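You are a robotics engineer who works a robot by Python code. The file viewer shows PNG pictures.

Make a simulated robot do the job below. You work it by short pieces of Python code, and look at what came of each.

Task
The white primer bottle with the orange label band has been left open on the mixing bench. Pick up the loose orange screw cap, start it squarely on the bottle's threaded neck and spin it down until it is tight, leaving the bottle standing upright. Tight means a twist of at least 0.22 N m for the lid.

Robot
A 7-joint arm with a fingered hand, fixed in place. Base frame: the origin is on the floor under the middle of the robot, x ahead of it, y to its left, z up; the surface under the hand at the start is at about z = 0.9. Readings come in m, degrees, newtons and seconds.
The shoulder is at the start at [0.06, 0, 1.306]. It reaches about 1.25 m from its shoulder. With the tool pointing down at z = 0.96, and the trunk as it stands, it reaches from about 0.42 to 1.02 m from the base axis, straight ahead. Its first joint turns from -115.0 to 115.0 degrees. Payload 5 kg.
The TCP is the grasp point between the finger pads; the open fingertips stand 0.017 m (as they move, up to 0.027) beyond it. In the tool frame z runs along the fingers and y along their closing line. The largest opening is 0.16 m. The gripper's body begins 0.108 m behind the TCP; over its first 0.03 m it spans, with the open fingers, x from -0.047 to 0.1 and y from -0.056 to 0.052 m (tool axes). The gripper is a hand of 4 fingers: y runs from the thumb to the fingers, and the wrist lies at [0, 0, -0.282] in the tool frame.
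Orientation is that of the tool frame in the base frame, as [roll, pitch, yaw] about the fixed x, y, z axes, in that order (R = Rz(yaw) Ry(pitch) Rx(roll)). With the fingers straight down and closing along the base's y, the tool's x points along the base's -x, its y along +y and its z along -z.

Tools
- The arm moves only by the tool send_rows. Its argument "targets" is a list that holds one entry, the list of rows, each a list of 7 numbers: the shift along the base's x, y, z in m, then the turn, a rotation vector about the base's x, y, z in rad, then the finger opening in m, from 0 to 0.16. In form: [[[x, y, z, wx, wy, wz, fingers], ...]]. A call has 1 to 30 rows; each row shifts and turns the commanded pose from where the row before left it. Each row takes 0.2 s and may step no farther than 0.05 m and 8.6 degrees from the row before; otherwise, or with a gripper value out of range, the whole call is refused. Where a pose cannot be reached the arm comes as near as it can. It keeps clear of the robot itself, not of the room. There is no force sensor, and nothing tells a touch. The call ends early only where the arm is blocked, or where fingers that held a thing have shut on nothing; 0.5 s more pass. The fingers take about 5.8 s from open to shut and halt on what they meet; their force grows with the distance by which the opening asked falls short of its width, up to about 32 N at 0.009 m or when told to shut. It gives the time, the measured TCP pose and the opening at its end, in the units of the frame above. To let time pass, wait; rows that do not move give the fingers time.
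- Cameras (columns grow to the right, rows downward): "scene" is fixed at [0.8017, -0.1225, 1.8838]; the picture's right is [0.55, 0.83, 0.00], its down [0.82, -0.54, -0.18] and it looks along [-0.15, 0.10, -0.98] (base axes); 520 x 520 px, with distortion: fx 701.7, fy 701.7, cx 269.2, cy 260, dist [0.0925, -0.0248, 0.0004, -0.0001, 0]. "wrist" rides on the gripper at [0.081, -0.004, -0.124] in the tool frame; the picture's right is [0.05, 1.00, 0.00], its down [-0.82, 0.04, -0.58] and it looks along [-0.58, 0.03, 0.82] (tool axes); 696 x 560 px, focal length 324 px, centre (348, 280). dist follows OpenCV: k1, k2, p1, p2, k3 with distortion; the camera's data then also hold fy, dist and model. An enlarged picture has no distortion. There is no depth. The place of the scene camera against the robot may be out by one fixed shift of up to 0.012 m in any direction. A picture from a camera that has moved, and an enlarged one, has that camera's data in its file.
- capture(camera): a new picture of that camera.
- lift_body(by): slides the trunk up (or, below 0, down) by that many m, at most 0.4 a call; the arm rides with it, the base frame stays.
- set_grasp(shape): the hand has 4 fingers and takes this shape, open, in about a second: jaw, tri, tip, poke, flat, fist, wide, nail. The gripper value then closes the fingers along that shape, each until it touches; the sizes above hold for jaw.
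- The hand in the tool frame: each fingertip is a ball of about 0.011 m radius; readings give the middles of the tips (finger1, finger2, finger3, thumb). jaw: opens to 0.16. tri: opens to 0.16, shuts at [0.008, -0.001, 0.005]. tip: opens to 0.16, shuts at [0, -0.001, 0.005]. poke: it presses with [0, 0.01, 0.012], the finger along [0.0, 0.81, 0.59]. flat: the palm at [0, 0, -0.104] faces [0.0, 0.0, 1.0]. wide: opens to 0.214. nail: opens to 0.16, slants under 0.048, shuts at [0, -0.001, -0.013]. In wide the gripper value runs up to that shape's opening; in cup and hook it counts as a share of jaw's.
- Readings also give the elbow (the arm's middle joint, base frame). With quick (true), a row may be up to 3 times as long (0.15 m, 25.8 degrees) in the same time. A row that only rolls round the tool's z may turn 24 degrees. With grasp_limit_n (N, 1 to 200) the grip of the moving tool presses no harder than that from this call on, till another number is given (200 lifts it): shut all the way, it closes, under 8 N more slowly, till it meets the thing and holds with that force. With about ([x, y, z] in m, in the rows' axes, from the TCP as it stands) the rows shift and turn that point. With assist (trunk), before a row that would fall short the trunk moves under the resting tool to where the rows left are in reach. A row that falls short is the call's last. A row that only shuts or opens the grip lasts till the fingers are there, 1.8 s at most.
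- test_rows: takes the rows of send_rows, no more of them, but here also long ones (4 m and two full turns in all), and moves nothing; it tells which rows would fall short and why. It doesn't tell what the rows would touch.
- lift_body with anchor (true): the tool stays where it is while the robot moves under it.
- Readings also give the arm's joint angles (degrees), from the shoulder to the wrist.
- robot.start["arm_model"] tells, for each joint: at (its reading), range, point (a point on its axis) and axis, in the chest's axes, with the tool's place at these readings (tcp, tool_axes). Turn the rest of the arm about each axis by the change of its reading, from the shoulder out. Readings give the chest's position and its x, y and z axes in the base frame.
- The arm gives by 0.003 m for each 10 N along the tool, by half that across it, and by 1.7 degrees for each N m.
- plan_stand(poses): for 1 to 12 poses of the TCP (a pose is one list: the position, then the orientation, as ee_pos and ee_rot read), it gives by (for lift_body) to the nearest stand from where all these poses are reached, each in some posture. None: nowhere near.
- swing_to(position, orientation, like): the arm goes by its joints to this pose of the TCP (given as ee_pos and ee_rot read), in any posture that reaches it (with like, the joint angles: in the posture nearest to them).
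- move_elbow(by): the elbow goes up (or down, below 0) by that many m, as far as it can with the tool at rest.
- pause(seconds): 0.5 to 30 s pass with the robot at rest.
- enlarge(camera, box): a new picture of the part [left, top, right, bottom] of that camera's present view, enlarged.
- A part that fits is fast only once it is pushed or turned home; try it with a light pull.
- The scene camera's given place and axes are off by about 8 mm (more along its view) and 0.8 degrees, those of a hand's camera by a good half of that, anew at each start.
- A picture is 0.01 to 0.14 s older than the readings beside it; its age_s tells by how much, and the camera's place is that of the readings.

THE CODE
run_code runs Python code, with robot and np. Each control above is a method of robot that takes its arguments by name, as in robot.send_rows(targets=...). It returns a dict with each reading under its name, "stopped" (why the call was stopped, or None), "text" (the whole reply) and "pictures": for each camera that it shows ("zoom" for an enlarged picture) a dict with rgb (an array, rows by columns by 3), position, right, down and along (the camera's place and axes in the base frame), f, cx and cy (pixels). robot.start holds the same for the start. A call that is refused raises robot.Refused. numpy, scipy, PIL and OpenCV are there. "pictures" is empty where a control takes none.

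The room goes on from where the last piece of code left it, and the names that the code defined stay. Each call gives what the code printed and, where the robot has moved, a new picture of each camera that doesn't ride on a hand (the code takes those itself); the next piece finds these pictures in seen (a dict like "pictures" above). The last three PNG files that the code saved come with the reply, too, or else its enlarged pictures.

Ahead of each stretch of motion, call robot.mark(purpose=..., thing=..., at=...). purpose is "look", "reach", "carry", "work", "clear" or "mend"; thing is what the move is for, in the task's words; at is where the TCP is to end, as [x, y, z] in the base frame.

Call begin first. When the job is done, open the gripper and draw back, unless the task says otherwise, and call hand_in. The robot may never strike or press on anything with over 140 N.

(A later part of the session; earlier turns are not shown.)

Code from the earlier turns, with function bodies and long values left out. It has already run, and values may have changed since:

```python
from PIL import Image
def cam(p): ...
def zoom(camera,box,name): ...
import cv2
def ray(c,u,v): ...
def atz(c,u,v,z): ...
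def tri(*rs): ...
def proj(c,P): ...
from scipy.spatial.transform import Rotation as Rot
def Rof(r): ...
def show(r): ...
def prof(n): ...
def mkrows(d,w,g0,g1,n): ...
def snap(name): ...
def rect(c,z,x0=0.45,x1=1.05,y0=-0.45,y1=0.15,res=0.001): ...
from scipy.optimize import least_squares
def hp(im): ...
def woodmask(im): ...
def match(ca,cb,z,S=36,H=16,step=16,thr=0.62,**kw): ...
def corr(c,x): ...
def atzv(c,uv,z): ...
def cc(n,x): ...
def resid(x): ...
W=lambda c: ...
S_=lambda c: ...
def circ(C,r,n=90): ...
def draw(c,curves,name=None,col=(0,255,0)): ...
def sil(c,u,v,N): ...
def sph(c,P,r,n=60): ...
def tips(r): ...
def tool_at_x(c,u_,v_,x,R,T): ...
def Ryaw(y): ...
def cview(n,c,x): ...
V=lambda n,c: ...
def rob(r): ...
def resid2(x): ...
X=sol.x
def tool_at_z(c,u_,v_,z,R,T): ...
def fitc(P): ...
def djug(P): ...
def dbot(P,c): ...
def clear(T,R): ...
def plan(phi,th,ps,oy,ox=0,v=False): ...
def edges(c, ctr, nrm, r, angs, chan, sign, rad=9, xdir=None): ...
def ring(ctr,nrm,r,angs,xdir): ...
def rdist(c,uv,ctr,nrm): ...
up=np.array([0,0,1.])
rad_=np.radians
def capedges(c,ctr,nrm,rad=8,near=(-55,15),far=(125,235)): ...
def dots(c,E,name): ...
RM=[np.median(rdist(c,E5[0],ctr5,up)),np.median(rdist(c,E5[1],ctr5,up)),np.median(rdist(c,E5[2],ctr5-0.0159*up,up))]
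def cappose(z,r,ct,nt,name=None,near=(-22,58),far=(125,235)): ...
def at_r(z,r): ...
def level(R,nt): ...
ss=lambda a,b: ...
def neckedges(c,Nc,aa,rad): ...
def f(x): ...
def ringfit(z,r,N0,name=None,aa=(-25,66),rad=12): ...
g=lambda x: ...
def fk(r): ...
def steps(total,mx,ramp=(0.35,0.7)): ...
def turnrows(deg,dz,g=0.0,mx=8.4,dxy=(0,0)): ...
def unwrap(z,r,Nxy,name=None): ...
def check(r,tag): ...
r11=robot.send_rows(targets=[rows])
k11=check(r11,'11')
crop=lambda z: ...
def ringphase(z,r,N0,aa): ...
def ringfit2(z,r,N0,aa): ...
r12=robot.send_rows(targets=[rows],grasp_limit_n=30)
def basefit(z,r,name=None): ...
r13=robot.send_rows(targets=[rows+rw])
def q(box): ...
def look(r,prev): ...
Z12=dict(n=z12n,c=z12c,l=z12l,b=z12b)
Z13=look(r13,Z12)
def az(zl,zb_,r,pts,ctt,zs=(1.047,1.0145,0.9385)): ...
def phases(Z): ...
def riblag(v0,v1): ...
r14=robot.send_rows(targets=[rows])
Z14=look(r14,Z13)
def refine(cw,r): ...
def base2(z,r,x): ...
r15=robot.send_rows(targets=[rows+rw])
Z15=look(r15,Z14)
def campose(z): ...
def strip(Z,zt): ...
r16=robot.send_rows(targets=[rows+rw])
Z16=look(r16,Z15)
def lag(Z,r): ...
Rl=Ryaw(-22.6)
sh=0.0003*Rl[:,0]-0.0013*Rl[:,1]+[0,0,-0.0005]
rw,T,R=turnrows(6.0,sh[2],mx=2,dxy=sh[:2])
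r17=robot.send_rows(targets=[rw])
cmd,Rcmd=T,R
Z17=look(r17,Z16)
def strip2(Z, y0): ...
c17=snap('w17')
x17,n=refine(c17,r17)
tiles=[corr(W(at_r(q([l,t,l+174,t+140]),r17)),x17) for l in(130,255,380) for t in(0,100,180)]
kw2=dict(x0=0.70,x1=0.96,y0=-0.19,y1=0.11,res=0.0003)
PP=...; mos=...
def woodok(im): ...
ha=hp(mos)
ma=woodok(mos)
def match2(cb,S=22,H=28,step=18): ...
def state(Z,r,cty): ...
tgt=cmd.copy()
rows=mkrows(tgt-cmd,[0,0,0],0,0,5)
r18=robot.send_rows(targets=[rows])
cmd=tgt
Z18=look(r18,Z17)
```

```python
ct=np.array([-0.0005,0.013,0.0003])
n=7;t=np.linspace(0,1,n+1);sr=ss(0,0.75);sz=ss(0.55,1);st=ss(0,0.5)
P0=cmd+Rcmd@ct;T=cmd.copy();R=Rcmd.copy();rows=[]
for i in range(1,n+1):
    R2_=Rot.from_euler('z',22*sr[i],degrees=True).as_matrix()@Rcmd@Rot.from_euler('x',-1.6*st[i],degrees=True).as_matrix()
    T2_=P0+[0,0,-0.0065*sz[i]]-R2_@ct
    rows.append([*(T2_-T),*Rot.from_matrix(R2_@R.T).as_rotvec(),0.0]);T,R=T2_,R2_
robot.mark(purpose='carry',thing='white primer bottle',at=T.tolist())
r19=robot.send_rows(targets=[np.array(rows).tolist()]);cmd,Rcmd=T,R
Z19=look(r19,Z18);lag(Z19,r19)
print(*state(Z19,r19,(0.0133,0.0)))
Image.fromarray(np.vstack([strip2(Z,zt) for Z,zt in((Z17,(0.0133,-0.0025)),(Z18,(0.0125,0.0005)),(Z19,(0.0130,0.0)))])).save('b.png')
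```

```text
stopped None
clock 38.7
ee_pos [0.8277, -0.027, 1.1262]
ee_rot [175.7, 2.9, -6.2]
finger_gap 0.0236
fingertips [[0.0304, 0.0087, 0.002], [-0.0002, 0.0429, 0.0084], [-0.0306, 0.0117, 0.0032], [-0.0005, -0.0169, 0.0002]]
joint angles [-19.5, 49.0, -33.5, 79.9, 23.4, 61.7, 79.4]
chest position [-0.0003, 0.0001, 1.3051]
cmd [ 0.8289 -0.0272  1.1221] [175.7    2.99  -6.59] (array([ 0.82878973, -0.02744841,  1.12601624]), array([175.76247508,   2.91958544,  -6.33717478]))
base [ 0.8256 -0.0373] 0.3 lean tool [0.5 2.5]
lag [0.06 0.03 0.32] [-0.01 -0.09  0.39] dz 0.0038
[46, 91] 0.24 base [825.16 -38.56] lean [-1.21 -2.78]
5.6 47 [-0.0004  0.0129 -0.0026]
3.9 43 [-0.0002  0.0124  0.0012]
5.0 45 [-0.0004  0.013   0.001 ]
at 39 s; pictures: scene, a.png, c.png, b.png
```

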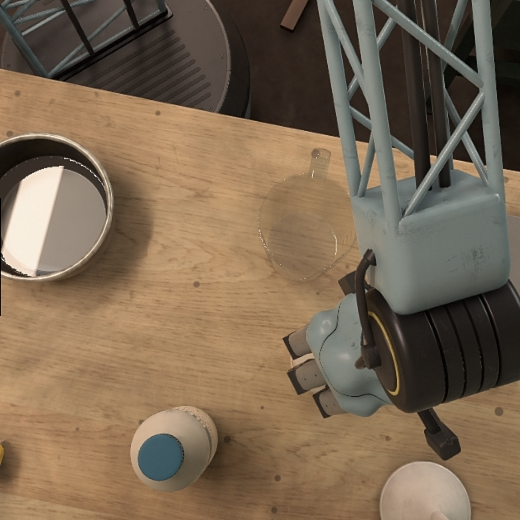

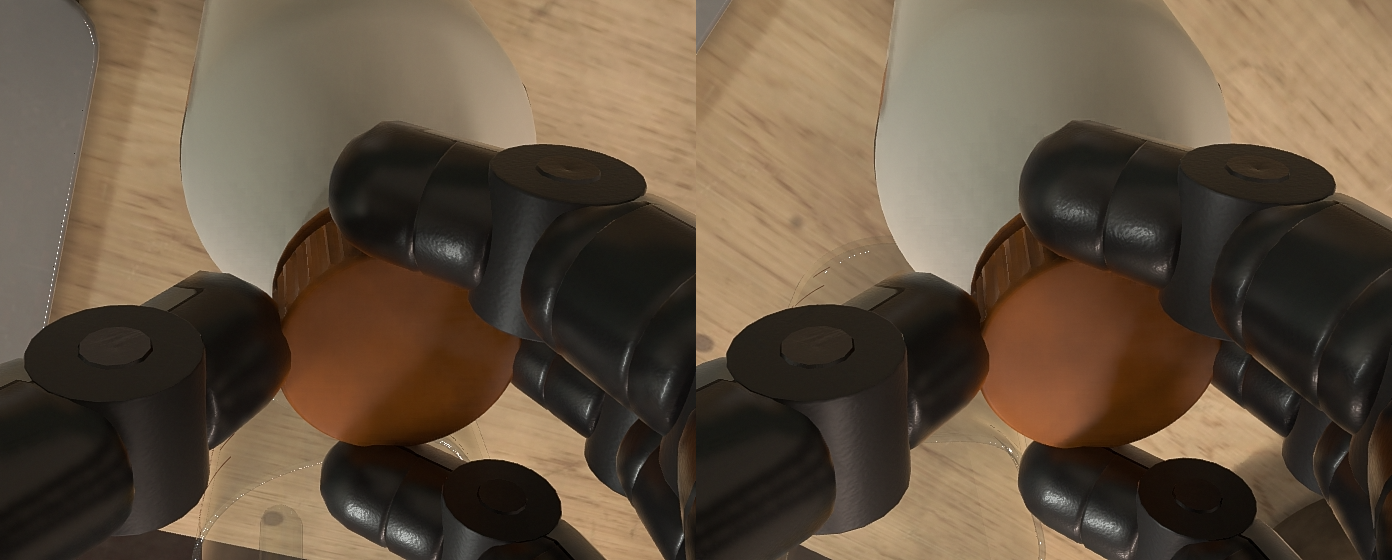

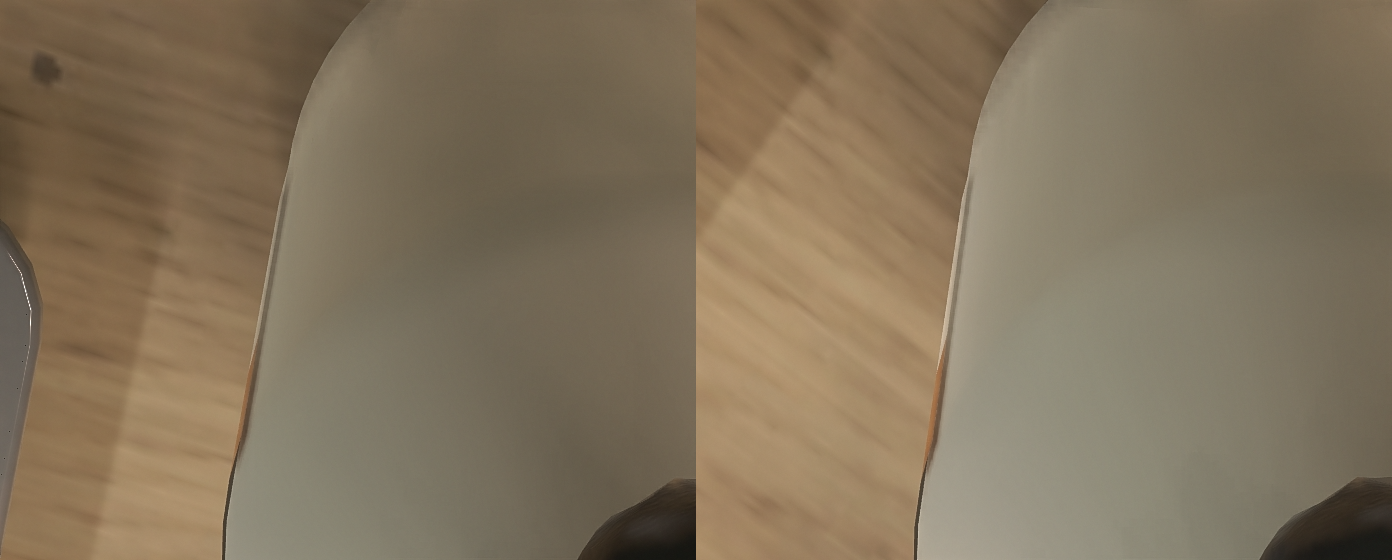

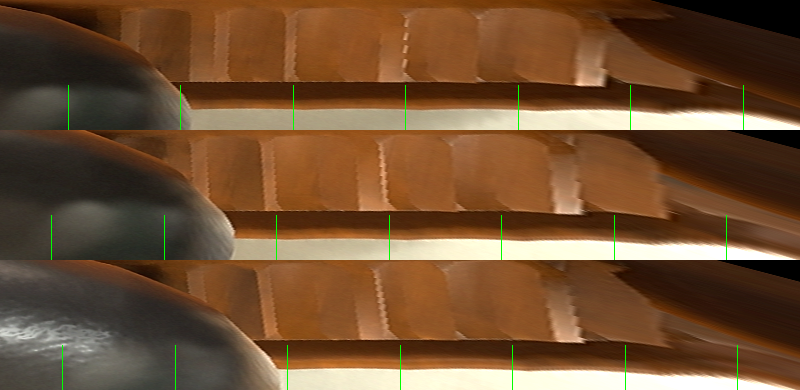

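```python
Rn=Ryaw(-6.6);ct=np.array([0,-0.0008,0.015])
tgt=np.array([0.826,-0.037,1.1245+0.005])-Rn@ct
rows=[[0,0,0,0,0,0,0.068]]+mkrows(tgt-cmd,Rot.from_matrix(Rn@Rcmd.T).as_rotvec(),0.068,0.048,4)+[[0,0,0,0,0,0,0.028]]
robot.mark(purpose='reach',thing='orange screw cap',at=tgt.tolist())
r20=robot.send_rows(targets=[rows],grasp_limit_n=200);cmd,Rcmd=tgt,Rn
Z20=look(r20,Z19);lag(Z20,r20)
c=W(at_r(Z20['c'],r20));print(proj(c,np.array([0.826,-0.037,1.1245])))
```

```text
stopped None
clock 42.5
ee_pos [0.8254, -0.0366, 1.1466]
ee_rot [-179.9, 0.1, -6.4]
finger_gap 0.0273
fingertips [[0.0294, 0.0231, 0.0053], [-0.0003, 0.0229, 0.0057], [-0.0297, 0.0218, 0.0064], [-0.0002, -0.0224, 0.0029]]
joint angles [-17.1, 45.1, -31.9, 83.2, 26.0, 59.2, 75.8]
chest position [0.0002, -0.0003, 1.3049]
cmd [ 0.8259 -0.0378  1.1445] [180.    0.   -6.6] (array([ 0.82462849, -0.03798948,  1.14749401]), array([-1.79863146e+02,  5.25937911e-02, -6.46257308e+00]))
base [ 0.8263 -0.0355] 0.5 lean tool [-0.8  0.4]
lag [0.1  0.01 0.3 ] [0.11 0.09 0.2 ] dz 0.0026
[330.19299666 291.19419653]
at 43 s; pictures: scene, a.png, b.png, c.png
```

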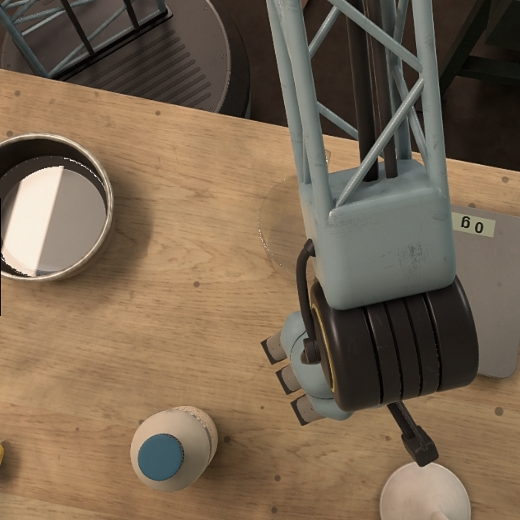

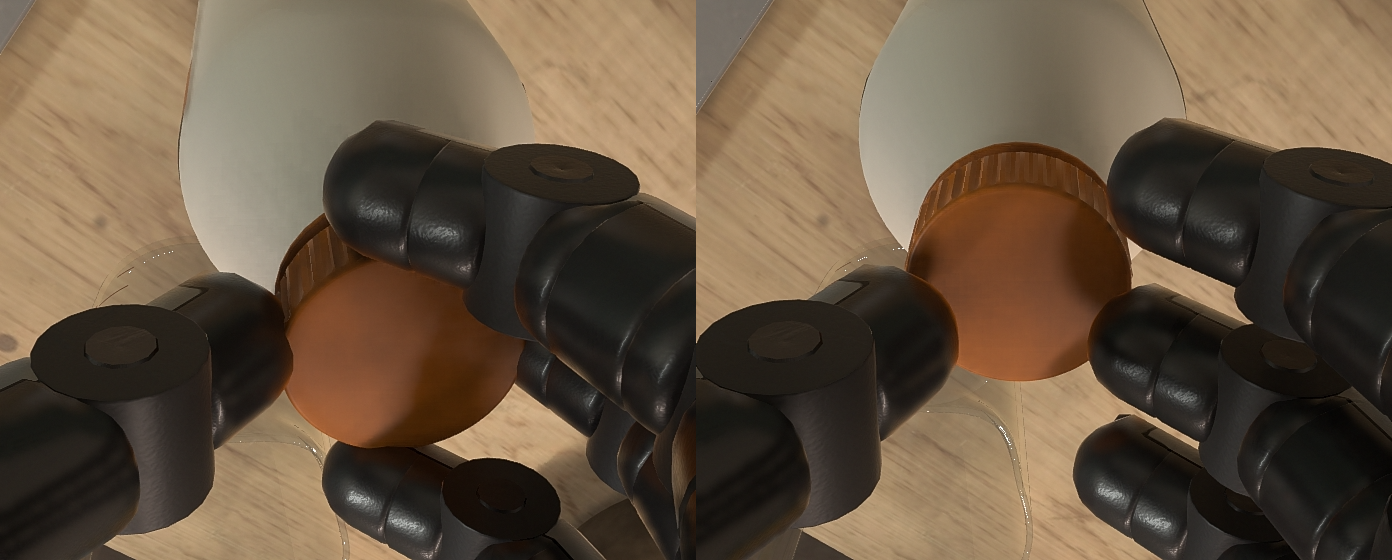

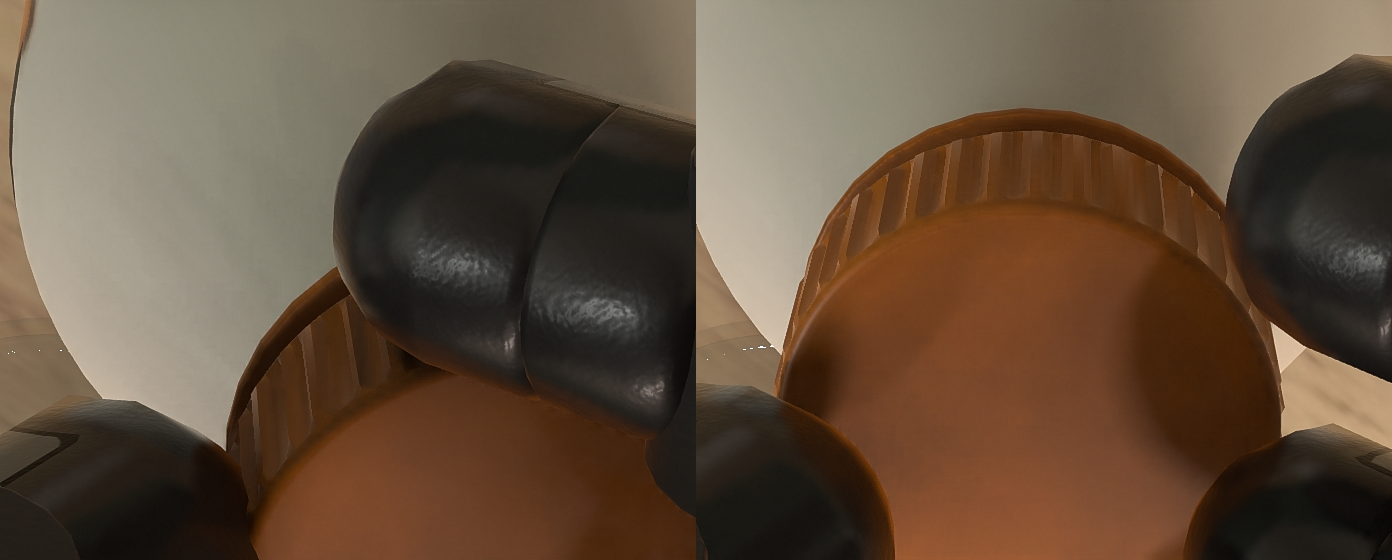

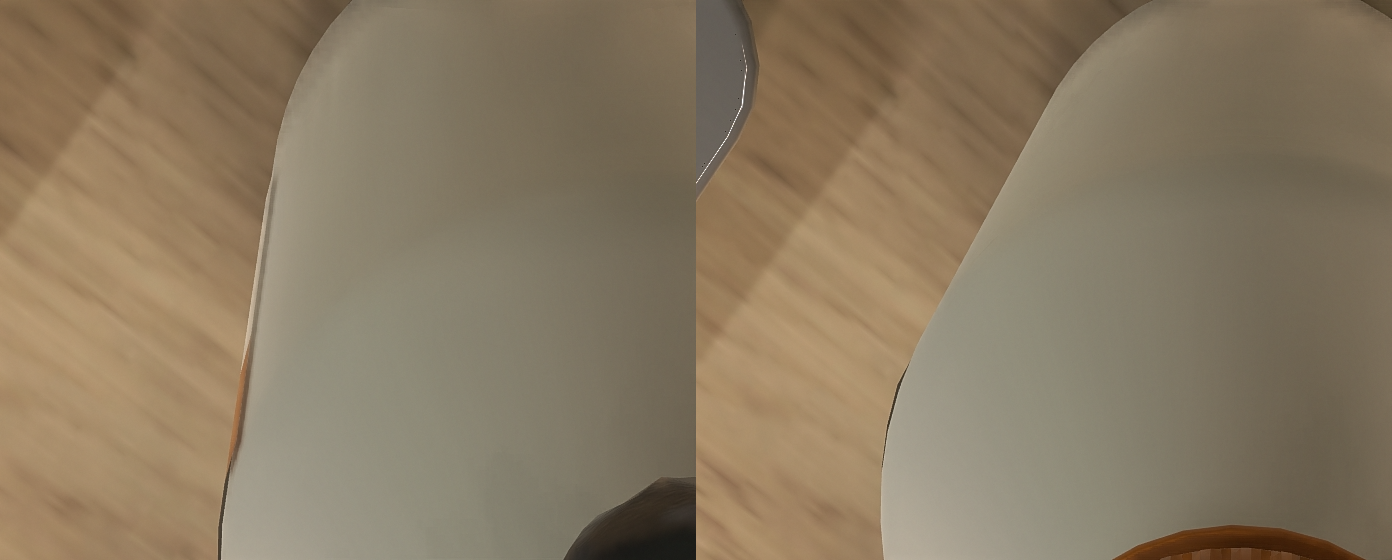

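```python
def full(Z,r,ctt,aa=(-55,60)):
    R_=Rof(r);T_=np.array(r['ee_pos']);c=W(at_r(Z['c'],r));cn=W(at_r(Z['n'],r));ctr=T_+R_@ctt;xd=R_[:,0]
    a2=rad_(np.arange(*aa,0.25))
    for rad in(12,6,4):
        E=edges(c,ctr,up,0.0216,rad_(np.arange(140,200,2.)),'sat',-1,rad,xd)
        E2=edges(cn,ctr-0.0205*up,up,0.0221,a2[::6],'sat',-1,rad*2,xd)
        s=least_squares(lambda x:np.r_[rdist(c,E,x,up)-RM[0],rdist(cn,E2,x-0.0205*up,up)-0.0221]*1e4,ctr,loss='soft_l1',x_scale=1e-3);ctr=s.x
    a0=np.arctan2(xd[1],xd[0])
    cc_=ctr-0.0205*up;E=edges(cn,cc_,up,0.0221,a2,'lum',+1,6,xd);Q=atzv(cn,E,cc_[2])-cc_;rr=np.hypot(Q[:,0],Q[:,1])
    an=np.unwrap(np.arctan2(Q[:,1],Q[:,0]));t=an-an.mean()
    co=np.linalg.lstsq(np.c_[np.cos(32*an),np.sin(32*an),t**0,t,t*t,t**3],rr,rcond=None)[0];ph=np.degrees(np.arctan2(co[1],co[0]))/32%11.25
    a=rad_(np.arange(-70,50,0.125))
    uv=np.array([proj(cn,ring(ctr-dz*up,up,0.0217,a,np.array([1.,0,0]))) for dz in np.arange(0,0.026,0.0002)]).astype(np.float32)
    im=cv2.remap(Z['n']['rgb'],uv[...,0],uv[...,1],cv2.INTER_CUBIC);v=np.log(im[30:70].astype(float).sum(-1)+10).mean(0)
    im=np.clip(im*1.7,0,255).astype(np.uint8)
    for k in range(-7,6): x=int((ph+11.25*k+70)*8);cv2.line(im,(x,85),(x,130),(0,255,0),1)
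    print('collar az',round(ph,2),'amp',round(np.hypot(*co[:2])*1e6),'cap tool',(R_.T@(ctr-T_)).round(4),'cap',ctr.round(4),'res',np.median(np.abs(s.fun)).round(2))
    return im,v,ph,R_.T@(ctr-T_)
F20=full(Z20,r20,[0.0007,-0.001,0.022])
Image.fromarray(F20[0]).save('a.png')
z20r=zoom('wrist',[320,105,436,199],'b')
print(az(Z20['l'],Z20['b'],r20,[(212,364)],F20[3]))
```

```text
collar az 8.78 amp 43 cap tool [ 0.0014 -0.0012  0.0208] cap [ 0.8269 -0.0355  1.1258] res 0.47
b {'position': array([ 0.9066, -0.0431,  1.2705]), 'right': array([-0.0586, -0.9983, -0.0021]), 'down': array([-0.8157,  0.0467,  0.5766]), 'along': array([-0.5755,  0.0356, -0.817 ]), 'f': 1927.8, 'cx': 169.3, 'cy': 1042.6, 'age_s': 0.024} (560, 696, 3)
[(59.9, 0.0433)]
at 43 s; pictures: a.png, b.png
```

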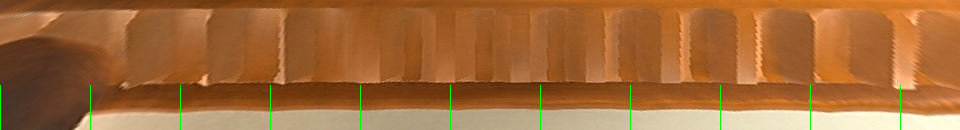

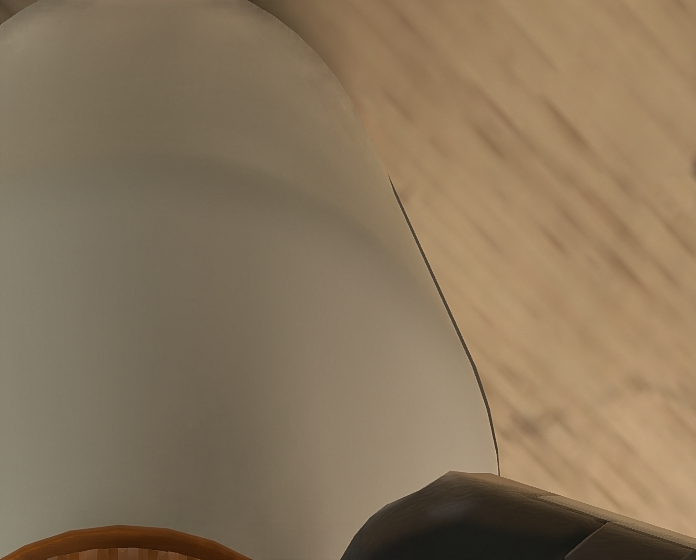

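```python
tgt=cmd+0.0013*Rcmd[:,0]-0.0007*Rcmd[:,1];tgt[2]=1.121
rows=mkrows(tgt-cmd,[0,0,0],0.028,0.028,7)
robot.mark(purpose='work',thing='orange screw cap',at=tgt.tolist())
r21=robot.send_rows(targets=[rows]);cmd=tgt
Z21=look(r21,Z20);lag(Z21,r21)
F21=full(Z21,r21,[0,-0.0005,r21['ee_pos'][2]-1.125],aa=(-35,60))
Image.fromarray(np.vstack([F20[0],F21[0]])).save('c.png')
```

```text
stopped None
clock 44.4
ee_pos [0.8275, -0.0391, 1.1388]
ee_rot [179.7, -0.3, -6.5]
finger_gap 0.0315
fingertips [[0.0299, 0.0218, 0.0055], [-0.0004, 0.0249, 0.0033], [-0.0291, 0.0219, 0.0059], [-0.0001, -0.026, 0.0031]]
joint angles [-17.0, 46.0, -31.7, 82.9, 26.1, 58.3, 75.9]
chest position [-0.003, -0.0013, 1.3058]
cmd [ 0.8273 -0.0372  1.121 ] [180.    0.   -6.6] (array([ 0.82897041, -0.03846986,  1.13748294]), array([179.77195614,  -0.23677514,  -6.46048842]))
base [ 0.8267 -0.0372] 0.5 lean tool [1.1 1.1]
lag [-0.36 -0.3   0.11] [-0.33 -0.26  0.1 ] dz 0.0173
collar az 9.69 amp 42 cap tool [-0.0002 -0.002   0.0127] cap [ 0.8276 -0.0372  1.1261] res 0.46
at 44 s; pictures: scene, a.png, b.png, c.png
```

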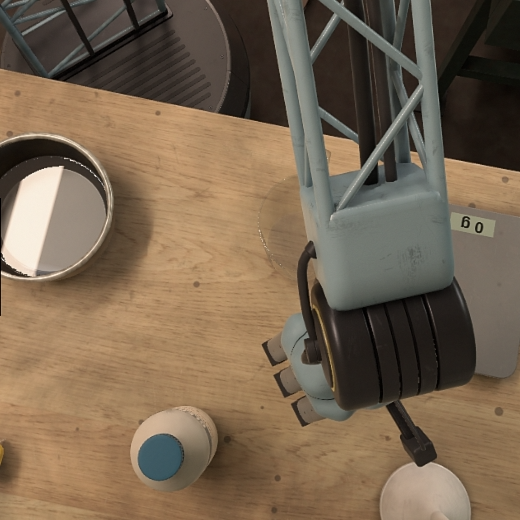

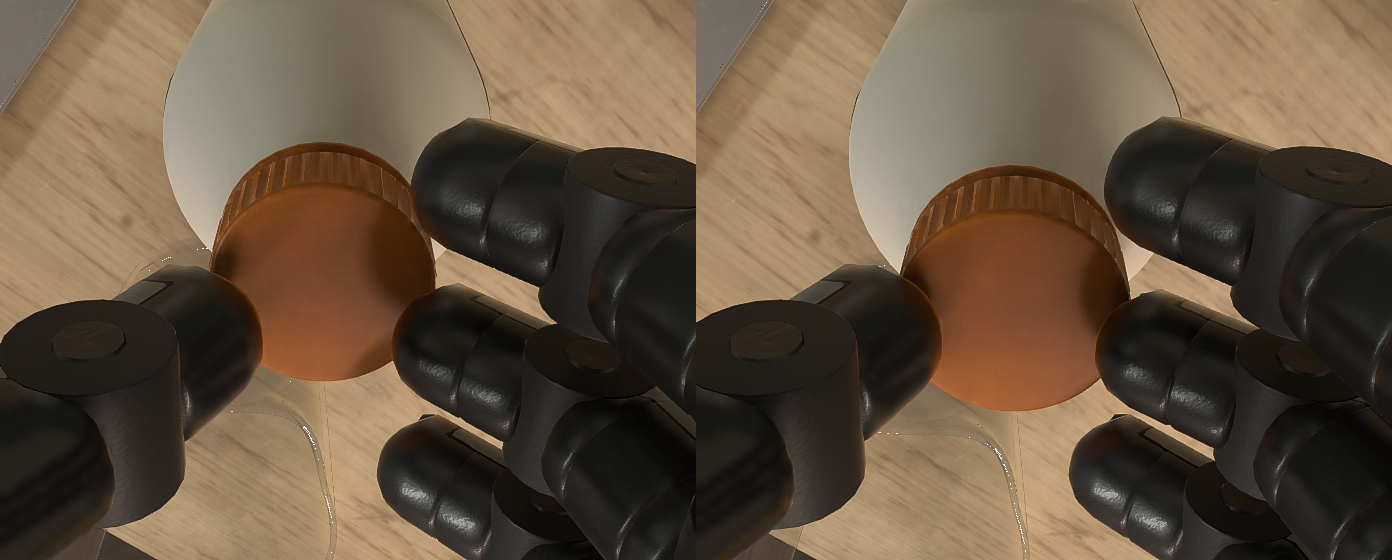

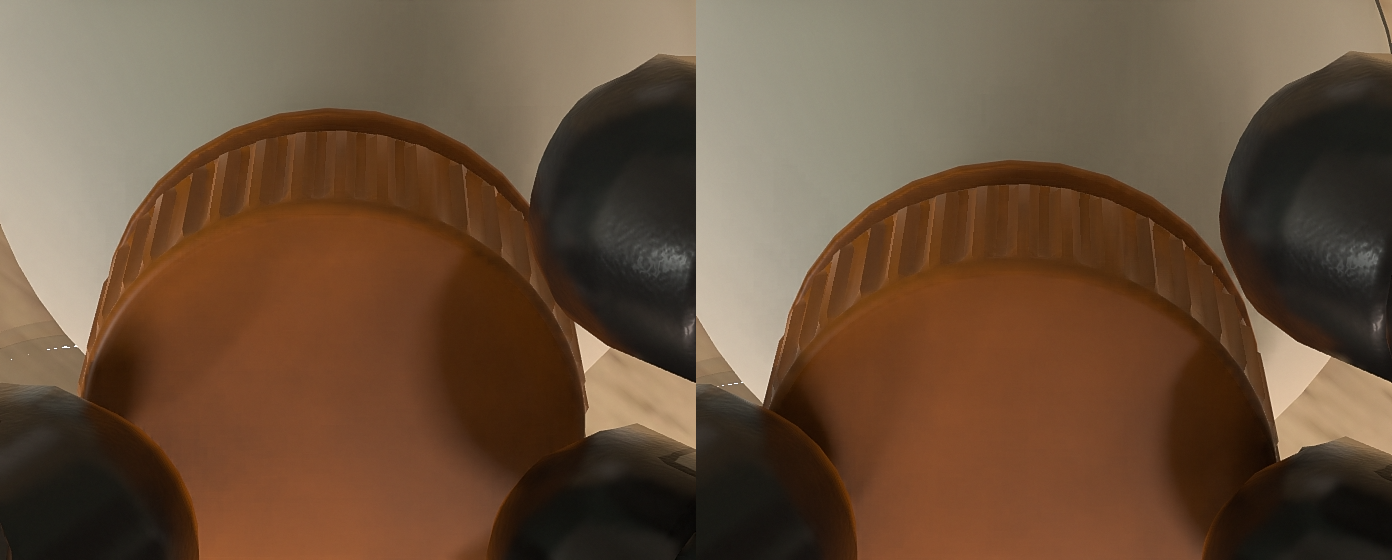

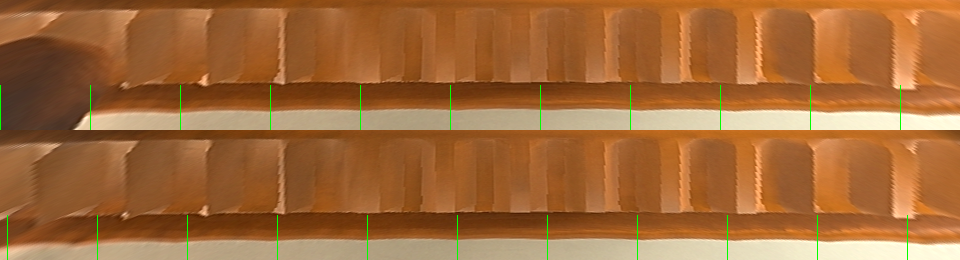

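```python
ct=np.array([0,-0.0012,0.0127])
sh=np.array([0,0,-0.004]);rows=mkrows(sh,[0,0,0],0.028,0.028,2);cmd=cmd+sh
rw,T,R=turnrows(14,-0.0002,g=0.028,mx=5)
robot.mark(purpose='work',thing='orange screw cap',at=T.tolist())
r22=robot.send_rows(targets=[rows+rw]);cmd,Rcmd=T,R
Z22=look(r22,Z21);lag(Z22,r22)
F20=full(Z20,r20,F20[3],aa=(-35,60))
F22=full(Z22,r22,[0,-0.002,r22['ee_pos'][2]-1.1258],aa=(-35,60))
Image.fromarray(np.vstack([F20[0],F21[0],F22[0]])).save('c.png')
```

```text
stopped None
clock 46.1
ee_pos [0.8286, -0.0371, 1.1385]
ee_rot [179.8, -0.4, -19.5]
finger_gap 0.031
fingertips [[0.0299, 0.0198, 0.005], [-0.0003, 0.0258, 0.004], [-0.0299, 0.0184, 0.0057], [0.0, -0.024, 0.0016]]
joint angles [-18.7, 46.9, -34.6, 82.7, 28.5, 58.9, 87.5]
chest position [-0.0032, -0.001, 1.3057]
cmd [ 0.827  -0.0372  1.1168] [180.    0.  -20.6] (array([ 0.83079457, -0.03835247,  1.13740524]), array([179.7208463 ,  -0.48471129, -19.51823507]))
base [ 0.8276 -0.0355] 0.5 lean tool [1.6 0.1]
lag [-0.47 -0.36  1.02] [-0.33 -0.31  1.1 ] dz 0.0211
collar az 9.71 amp 41 cap tool [ 0.0014 -0.0012  0.0208] cap [ 0.8269 -0.0355  1.1258] res 0.45
collar az 7.79 amp 59 cap tool [-0.0006 -0.0009  0.0122] cap [ 0.8284 -0.0361  1.1263] res 0.25
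at 46 s; pictures: scene, a.png, b.png, c.png
```

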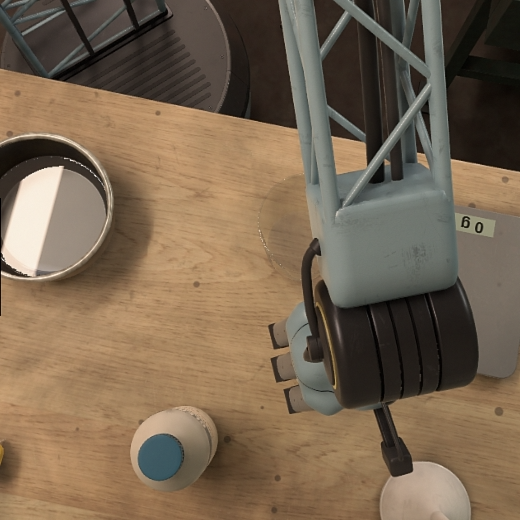

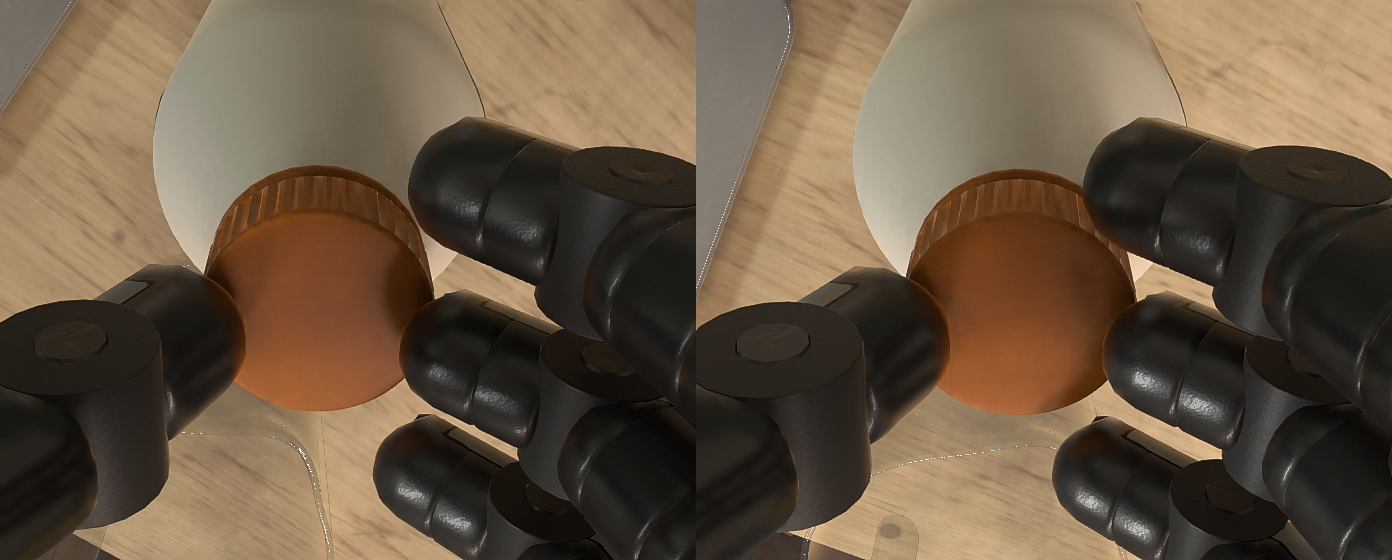

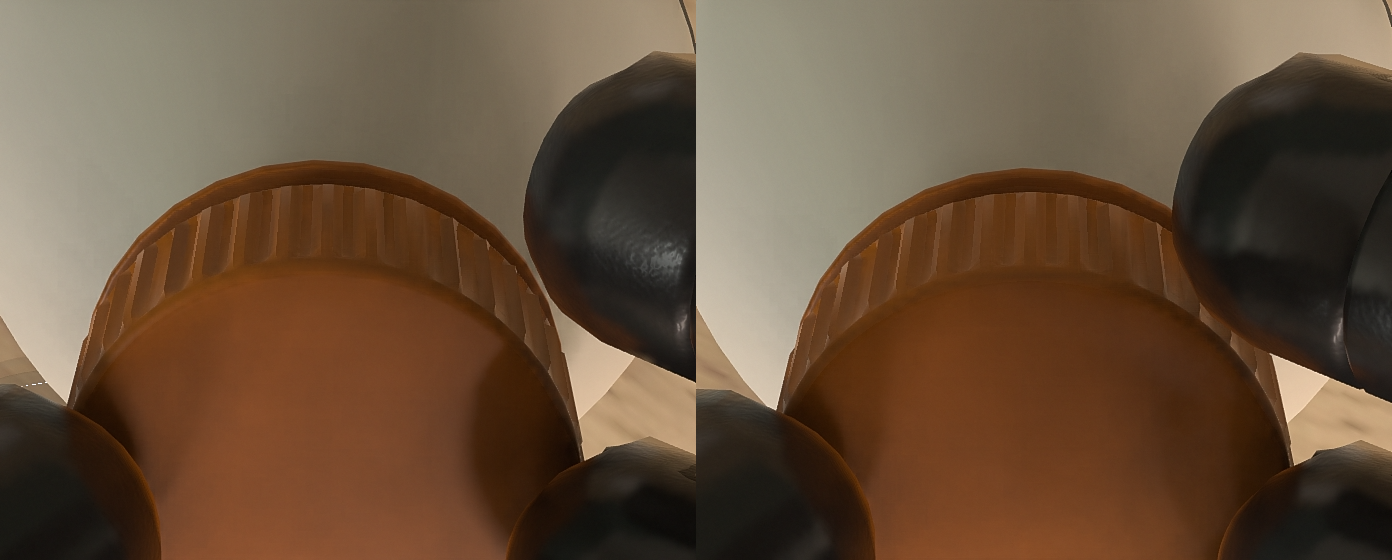

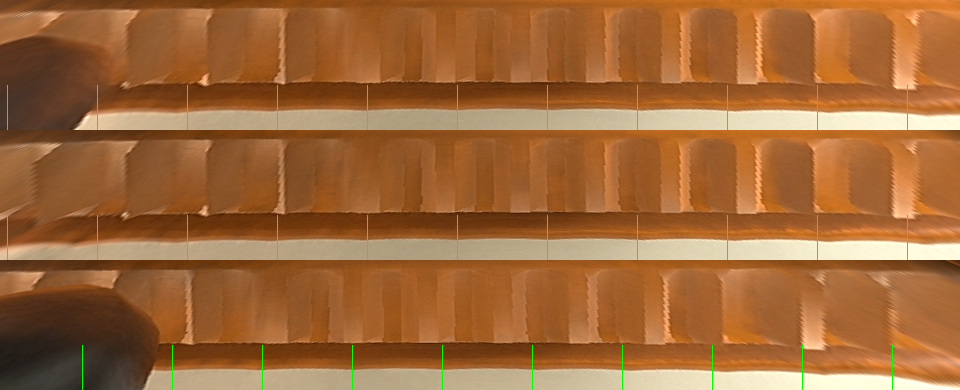

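```python
F22=full(Z22,r22,F22[3],aa=(-22,60))
z22r=q([320,105,436,199])
Image.fromarray(np.hstack([z20r['rgb'],z22r['rgb']])).save('a.png')
Image.fromarray(np.hstack([Z21['l']['rgb'],Z22['l']['rgb']])).save('b.png')
Image.fromarray(np.hstack([Z21['b']['rgb'],Z22['b']['rgb']])).save('c.png')
```

```text
collar az 7.96 amp 42 cap tool [-0.0006 -0.0009  0.0122] cap [ 0.8284 -0.0362  1.1263] res 0.23
at 46 s; pictures: a.png, b.png, c.png
```

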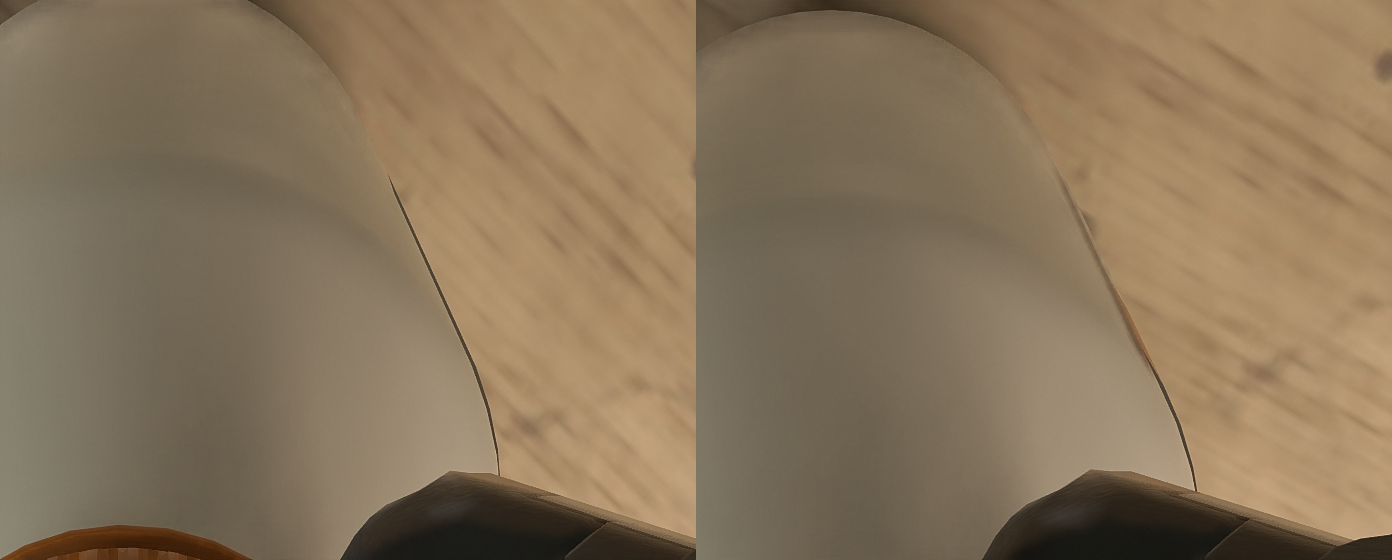

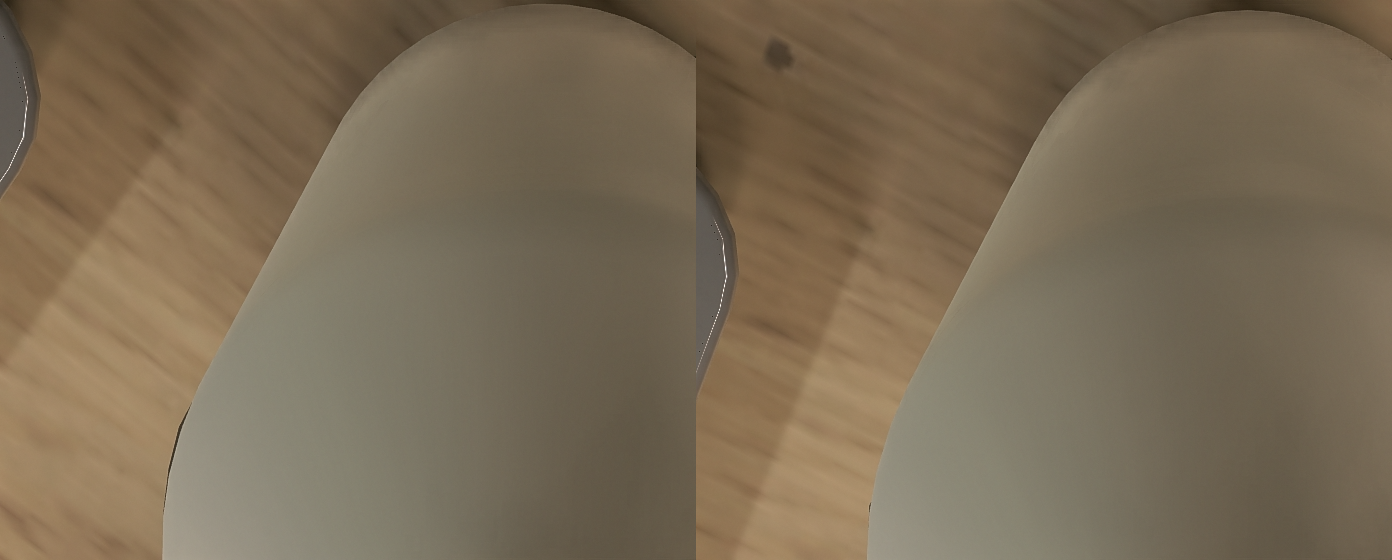

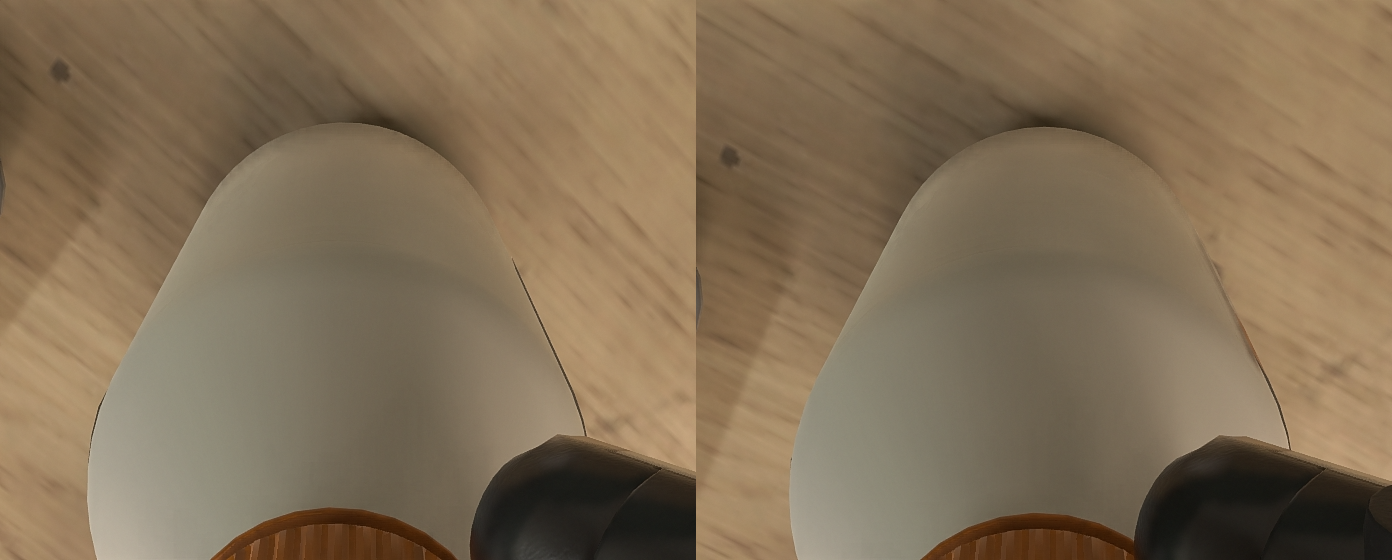

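```python
rw,T,R=turnrows(14,-0.0002,g=0.028,mx=5)
robot.mark(purpose='work',thing='orange screw cap',at=T.tolist())
r23=robot.send_rows(targets=[rw]);cmd,Rcmd=T,R
Z23=look(r23,Z22);lag(Z23,r23)
F23=full(Z23,r23,F22[3],aa=(-18,62))
Image.fromarray(np.vstack([F21[0],F22[0],F23[0]])).save('c.png')
z23r=q([320,105,436,199])
Image.fromarray(np.hstack([z22r['rgb'],z23r['rgb']])).save('b.png')
```

```text
stopped None
clock 47.3
ee_pos [0.8292, -0.0393, 1.1392]
ee_rot [-179.8, -0.6, -33.7]
finger_gap 0.031
fingertips [[0.0299, 0.0198, 0.005], [-0.0003, 0.0258, 0.004], [-0.0299, 0.0184, 0.0057], [-0.0002, -0.0225, 0.0018]]
joint angles [-20.1, 47.8, -37.4, 82.6, 31.3, 59.8, 99.8]
chest position [-0.0028, -0.0013, 1.3057]
cmd [ 0.8267 -0.037   1.1166] [180.    0.  -34.6] (array([ 0.83138462, -0.03880994,  1.13728612]), array([-179.87244579,   -0.39232659,  -33.685741  ]))
base [ 0.8289 -0.0379] 0.4 lean tool [ 1.2 -0.3]
lag [-0.15 -0.47  0.84] [-0.17 -0.61  0.9 ] dz 0.0217
collar az 2.53 amp 44 cap tool [-0.0012 -0.0008  0.0128] cap [ 0.8288 -0.038   1.1263] res 0.22
at 47 s; pictures: scene, a.png, c.png, b.png
```

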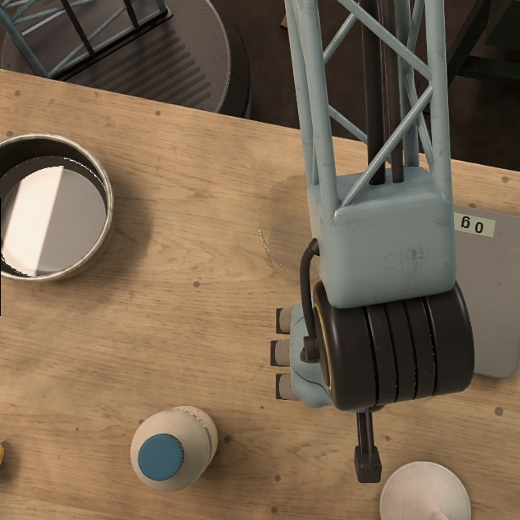

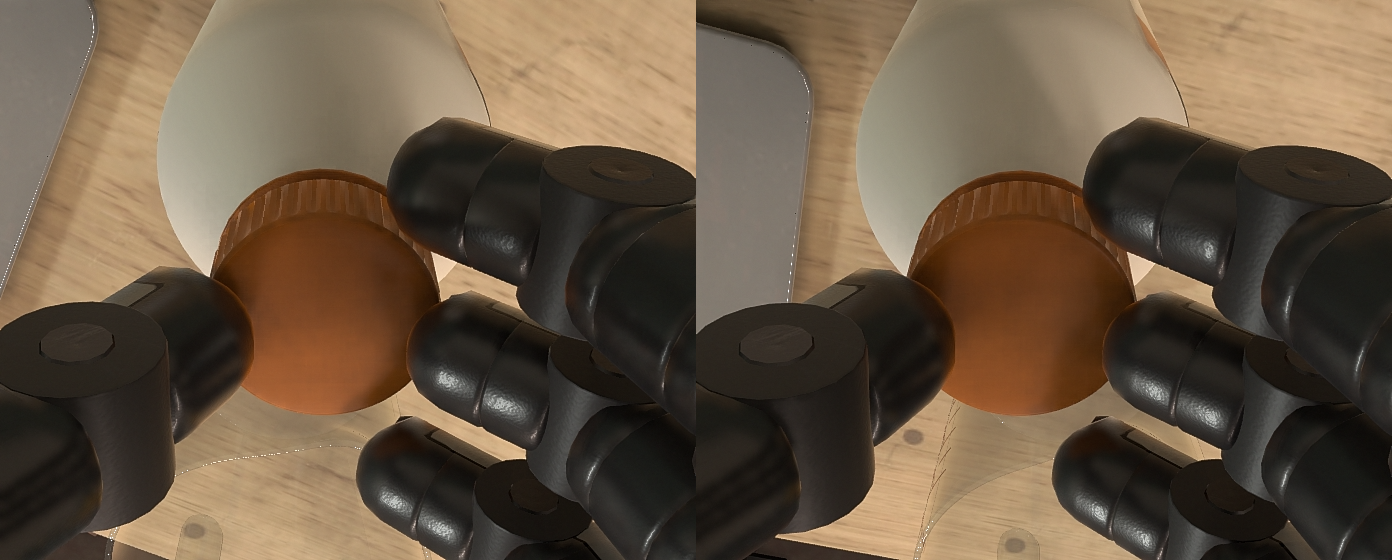

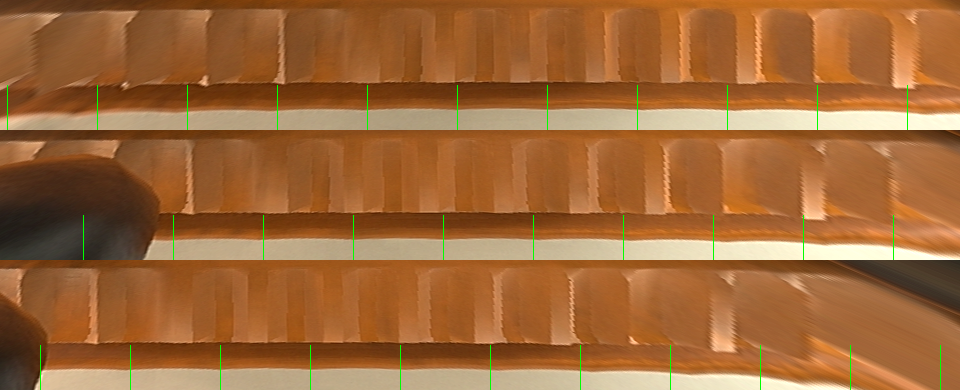

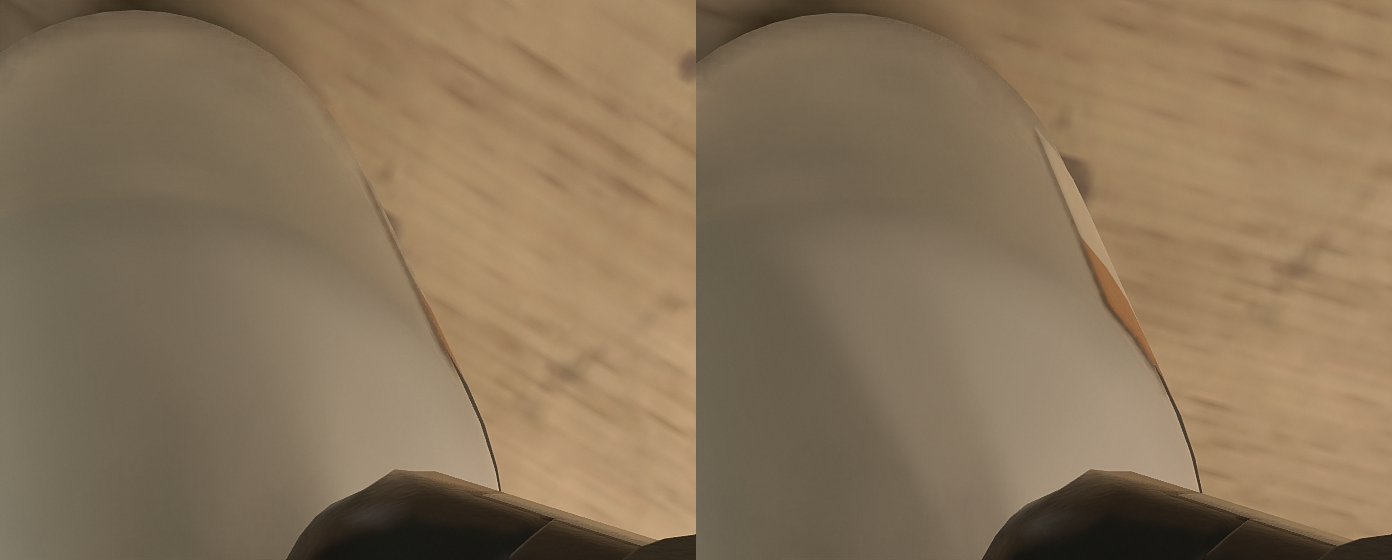

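```python
print(az(z23r,Z23['b'],r23,[(412,303),(386,238),(340,128)],F23[3]))
sh=np.array([0,0,-0.005]);rows=mkrows(sh,[0,0,0],0.028,0.028,2);cmd=cmd+sh
rw,T,R=turnrows(9,0,g=0.028,mx=4.5)
robot.mark(purpose='work',thing='orange screw cap',at=T.tolist())
r24=robot.send_rows(targets=[rows+rw]);cmd,Rcmd=T,R
Z24=look(r24,Z23);lag(Z24,r24)
F24=full(Z24,r24,F23[3],aa=(-18,62))
Image.fromarray(np.vstack([F22[0],F23[0],F24[0]])).save('c.png')
z24r=q([320,105,436,199])
Image.fromarray(np.hstack([z23r['rgb'],z24r['rgb']])).save('b.png')
```

```text
[(-73.8, 0.0438), (-74.3, 0.0439), (-74.3, 0.0439)]
stopped None
clock 48.8
ee_pos [0.8293, -0.0379, 1.1396]
ee_rot [179.9, -0.9, -42.6]
finger_gap 0.0314
fingertips [[0.0299, 0.0198, 0.005], [-0.0003, 0.0258, 0.004], [-0.0299, 0.0184, 0.0057], [0.0, -0.0219, 0.0006]]
joint angles [-21.3, 48.5, -39.4, 82.7, 32.7, 60.0, 107.9]
chest position [-0.0035, 0.0007, 1.3064]
cmd [ 0.8266 -0.0369  1.1116] [180.    0.  -43.6] (array([ 0.83161582, -0.03986944,  1.13603267]), array([179.92685365,  -0.74254112, -42.65552554]))
base [ 0.8284 -0.0377] 0.6 lean tool [ 1.1 -1.6]
lag [-0.59 -0.58  1.  ] [-0.69 -0.59  1.  ] dz 0.0265
collar az 6.39 amp 42 cap tool [-0.001   0.      0.0126] cap [ 0.8287 -0.0374  1.127 ] res 0.22
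at 49 s; pictures: scene, a.png, c.png, b.png
```

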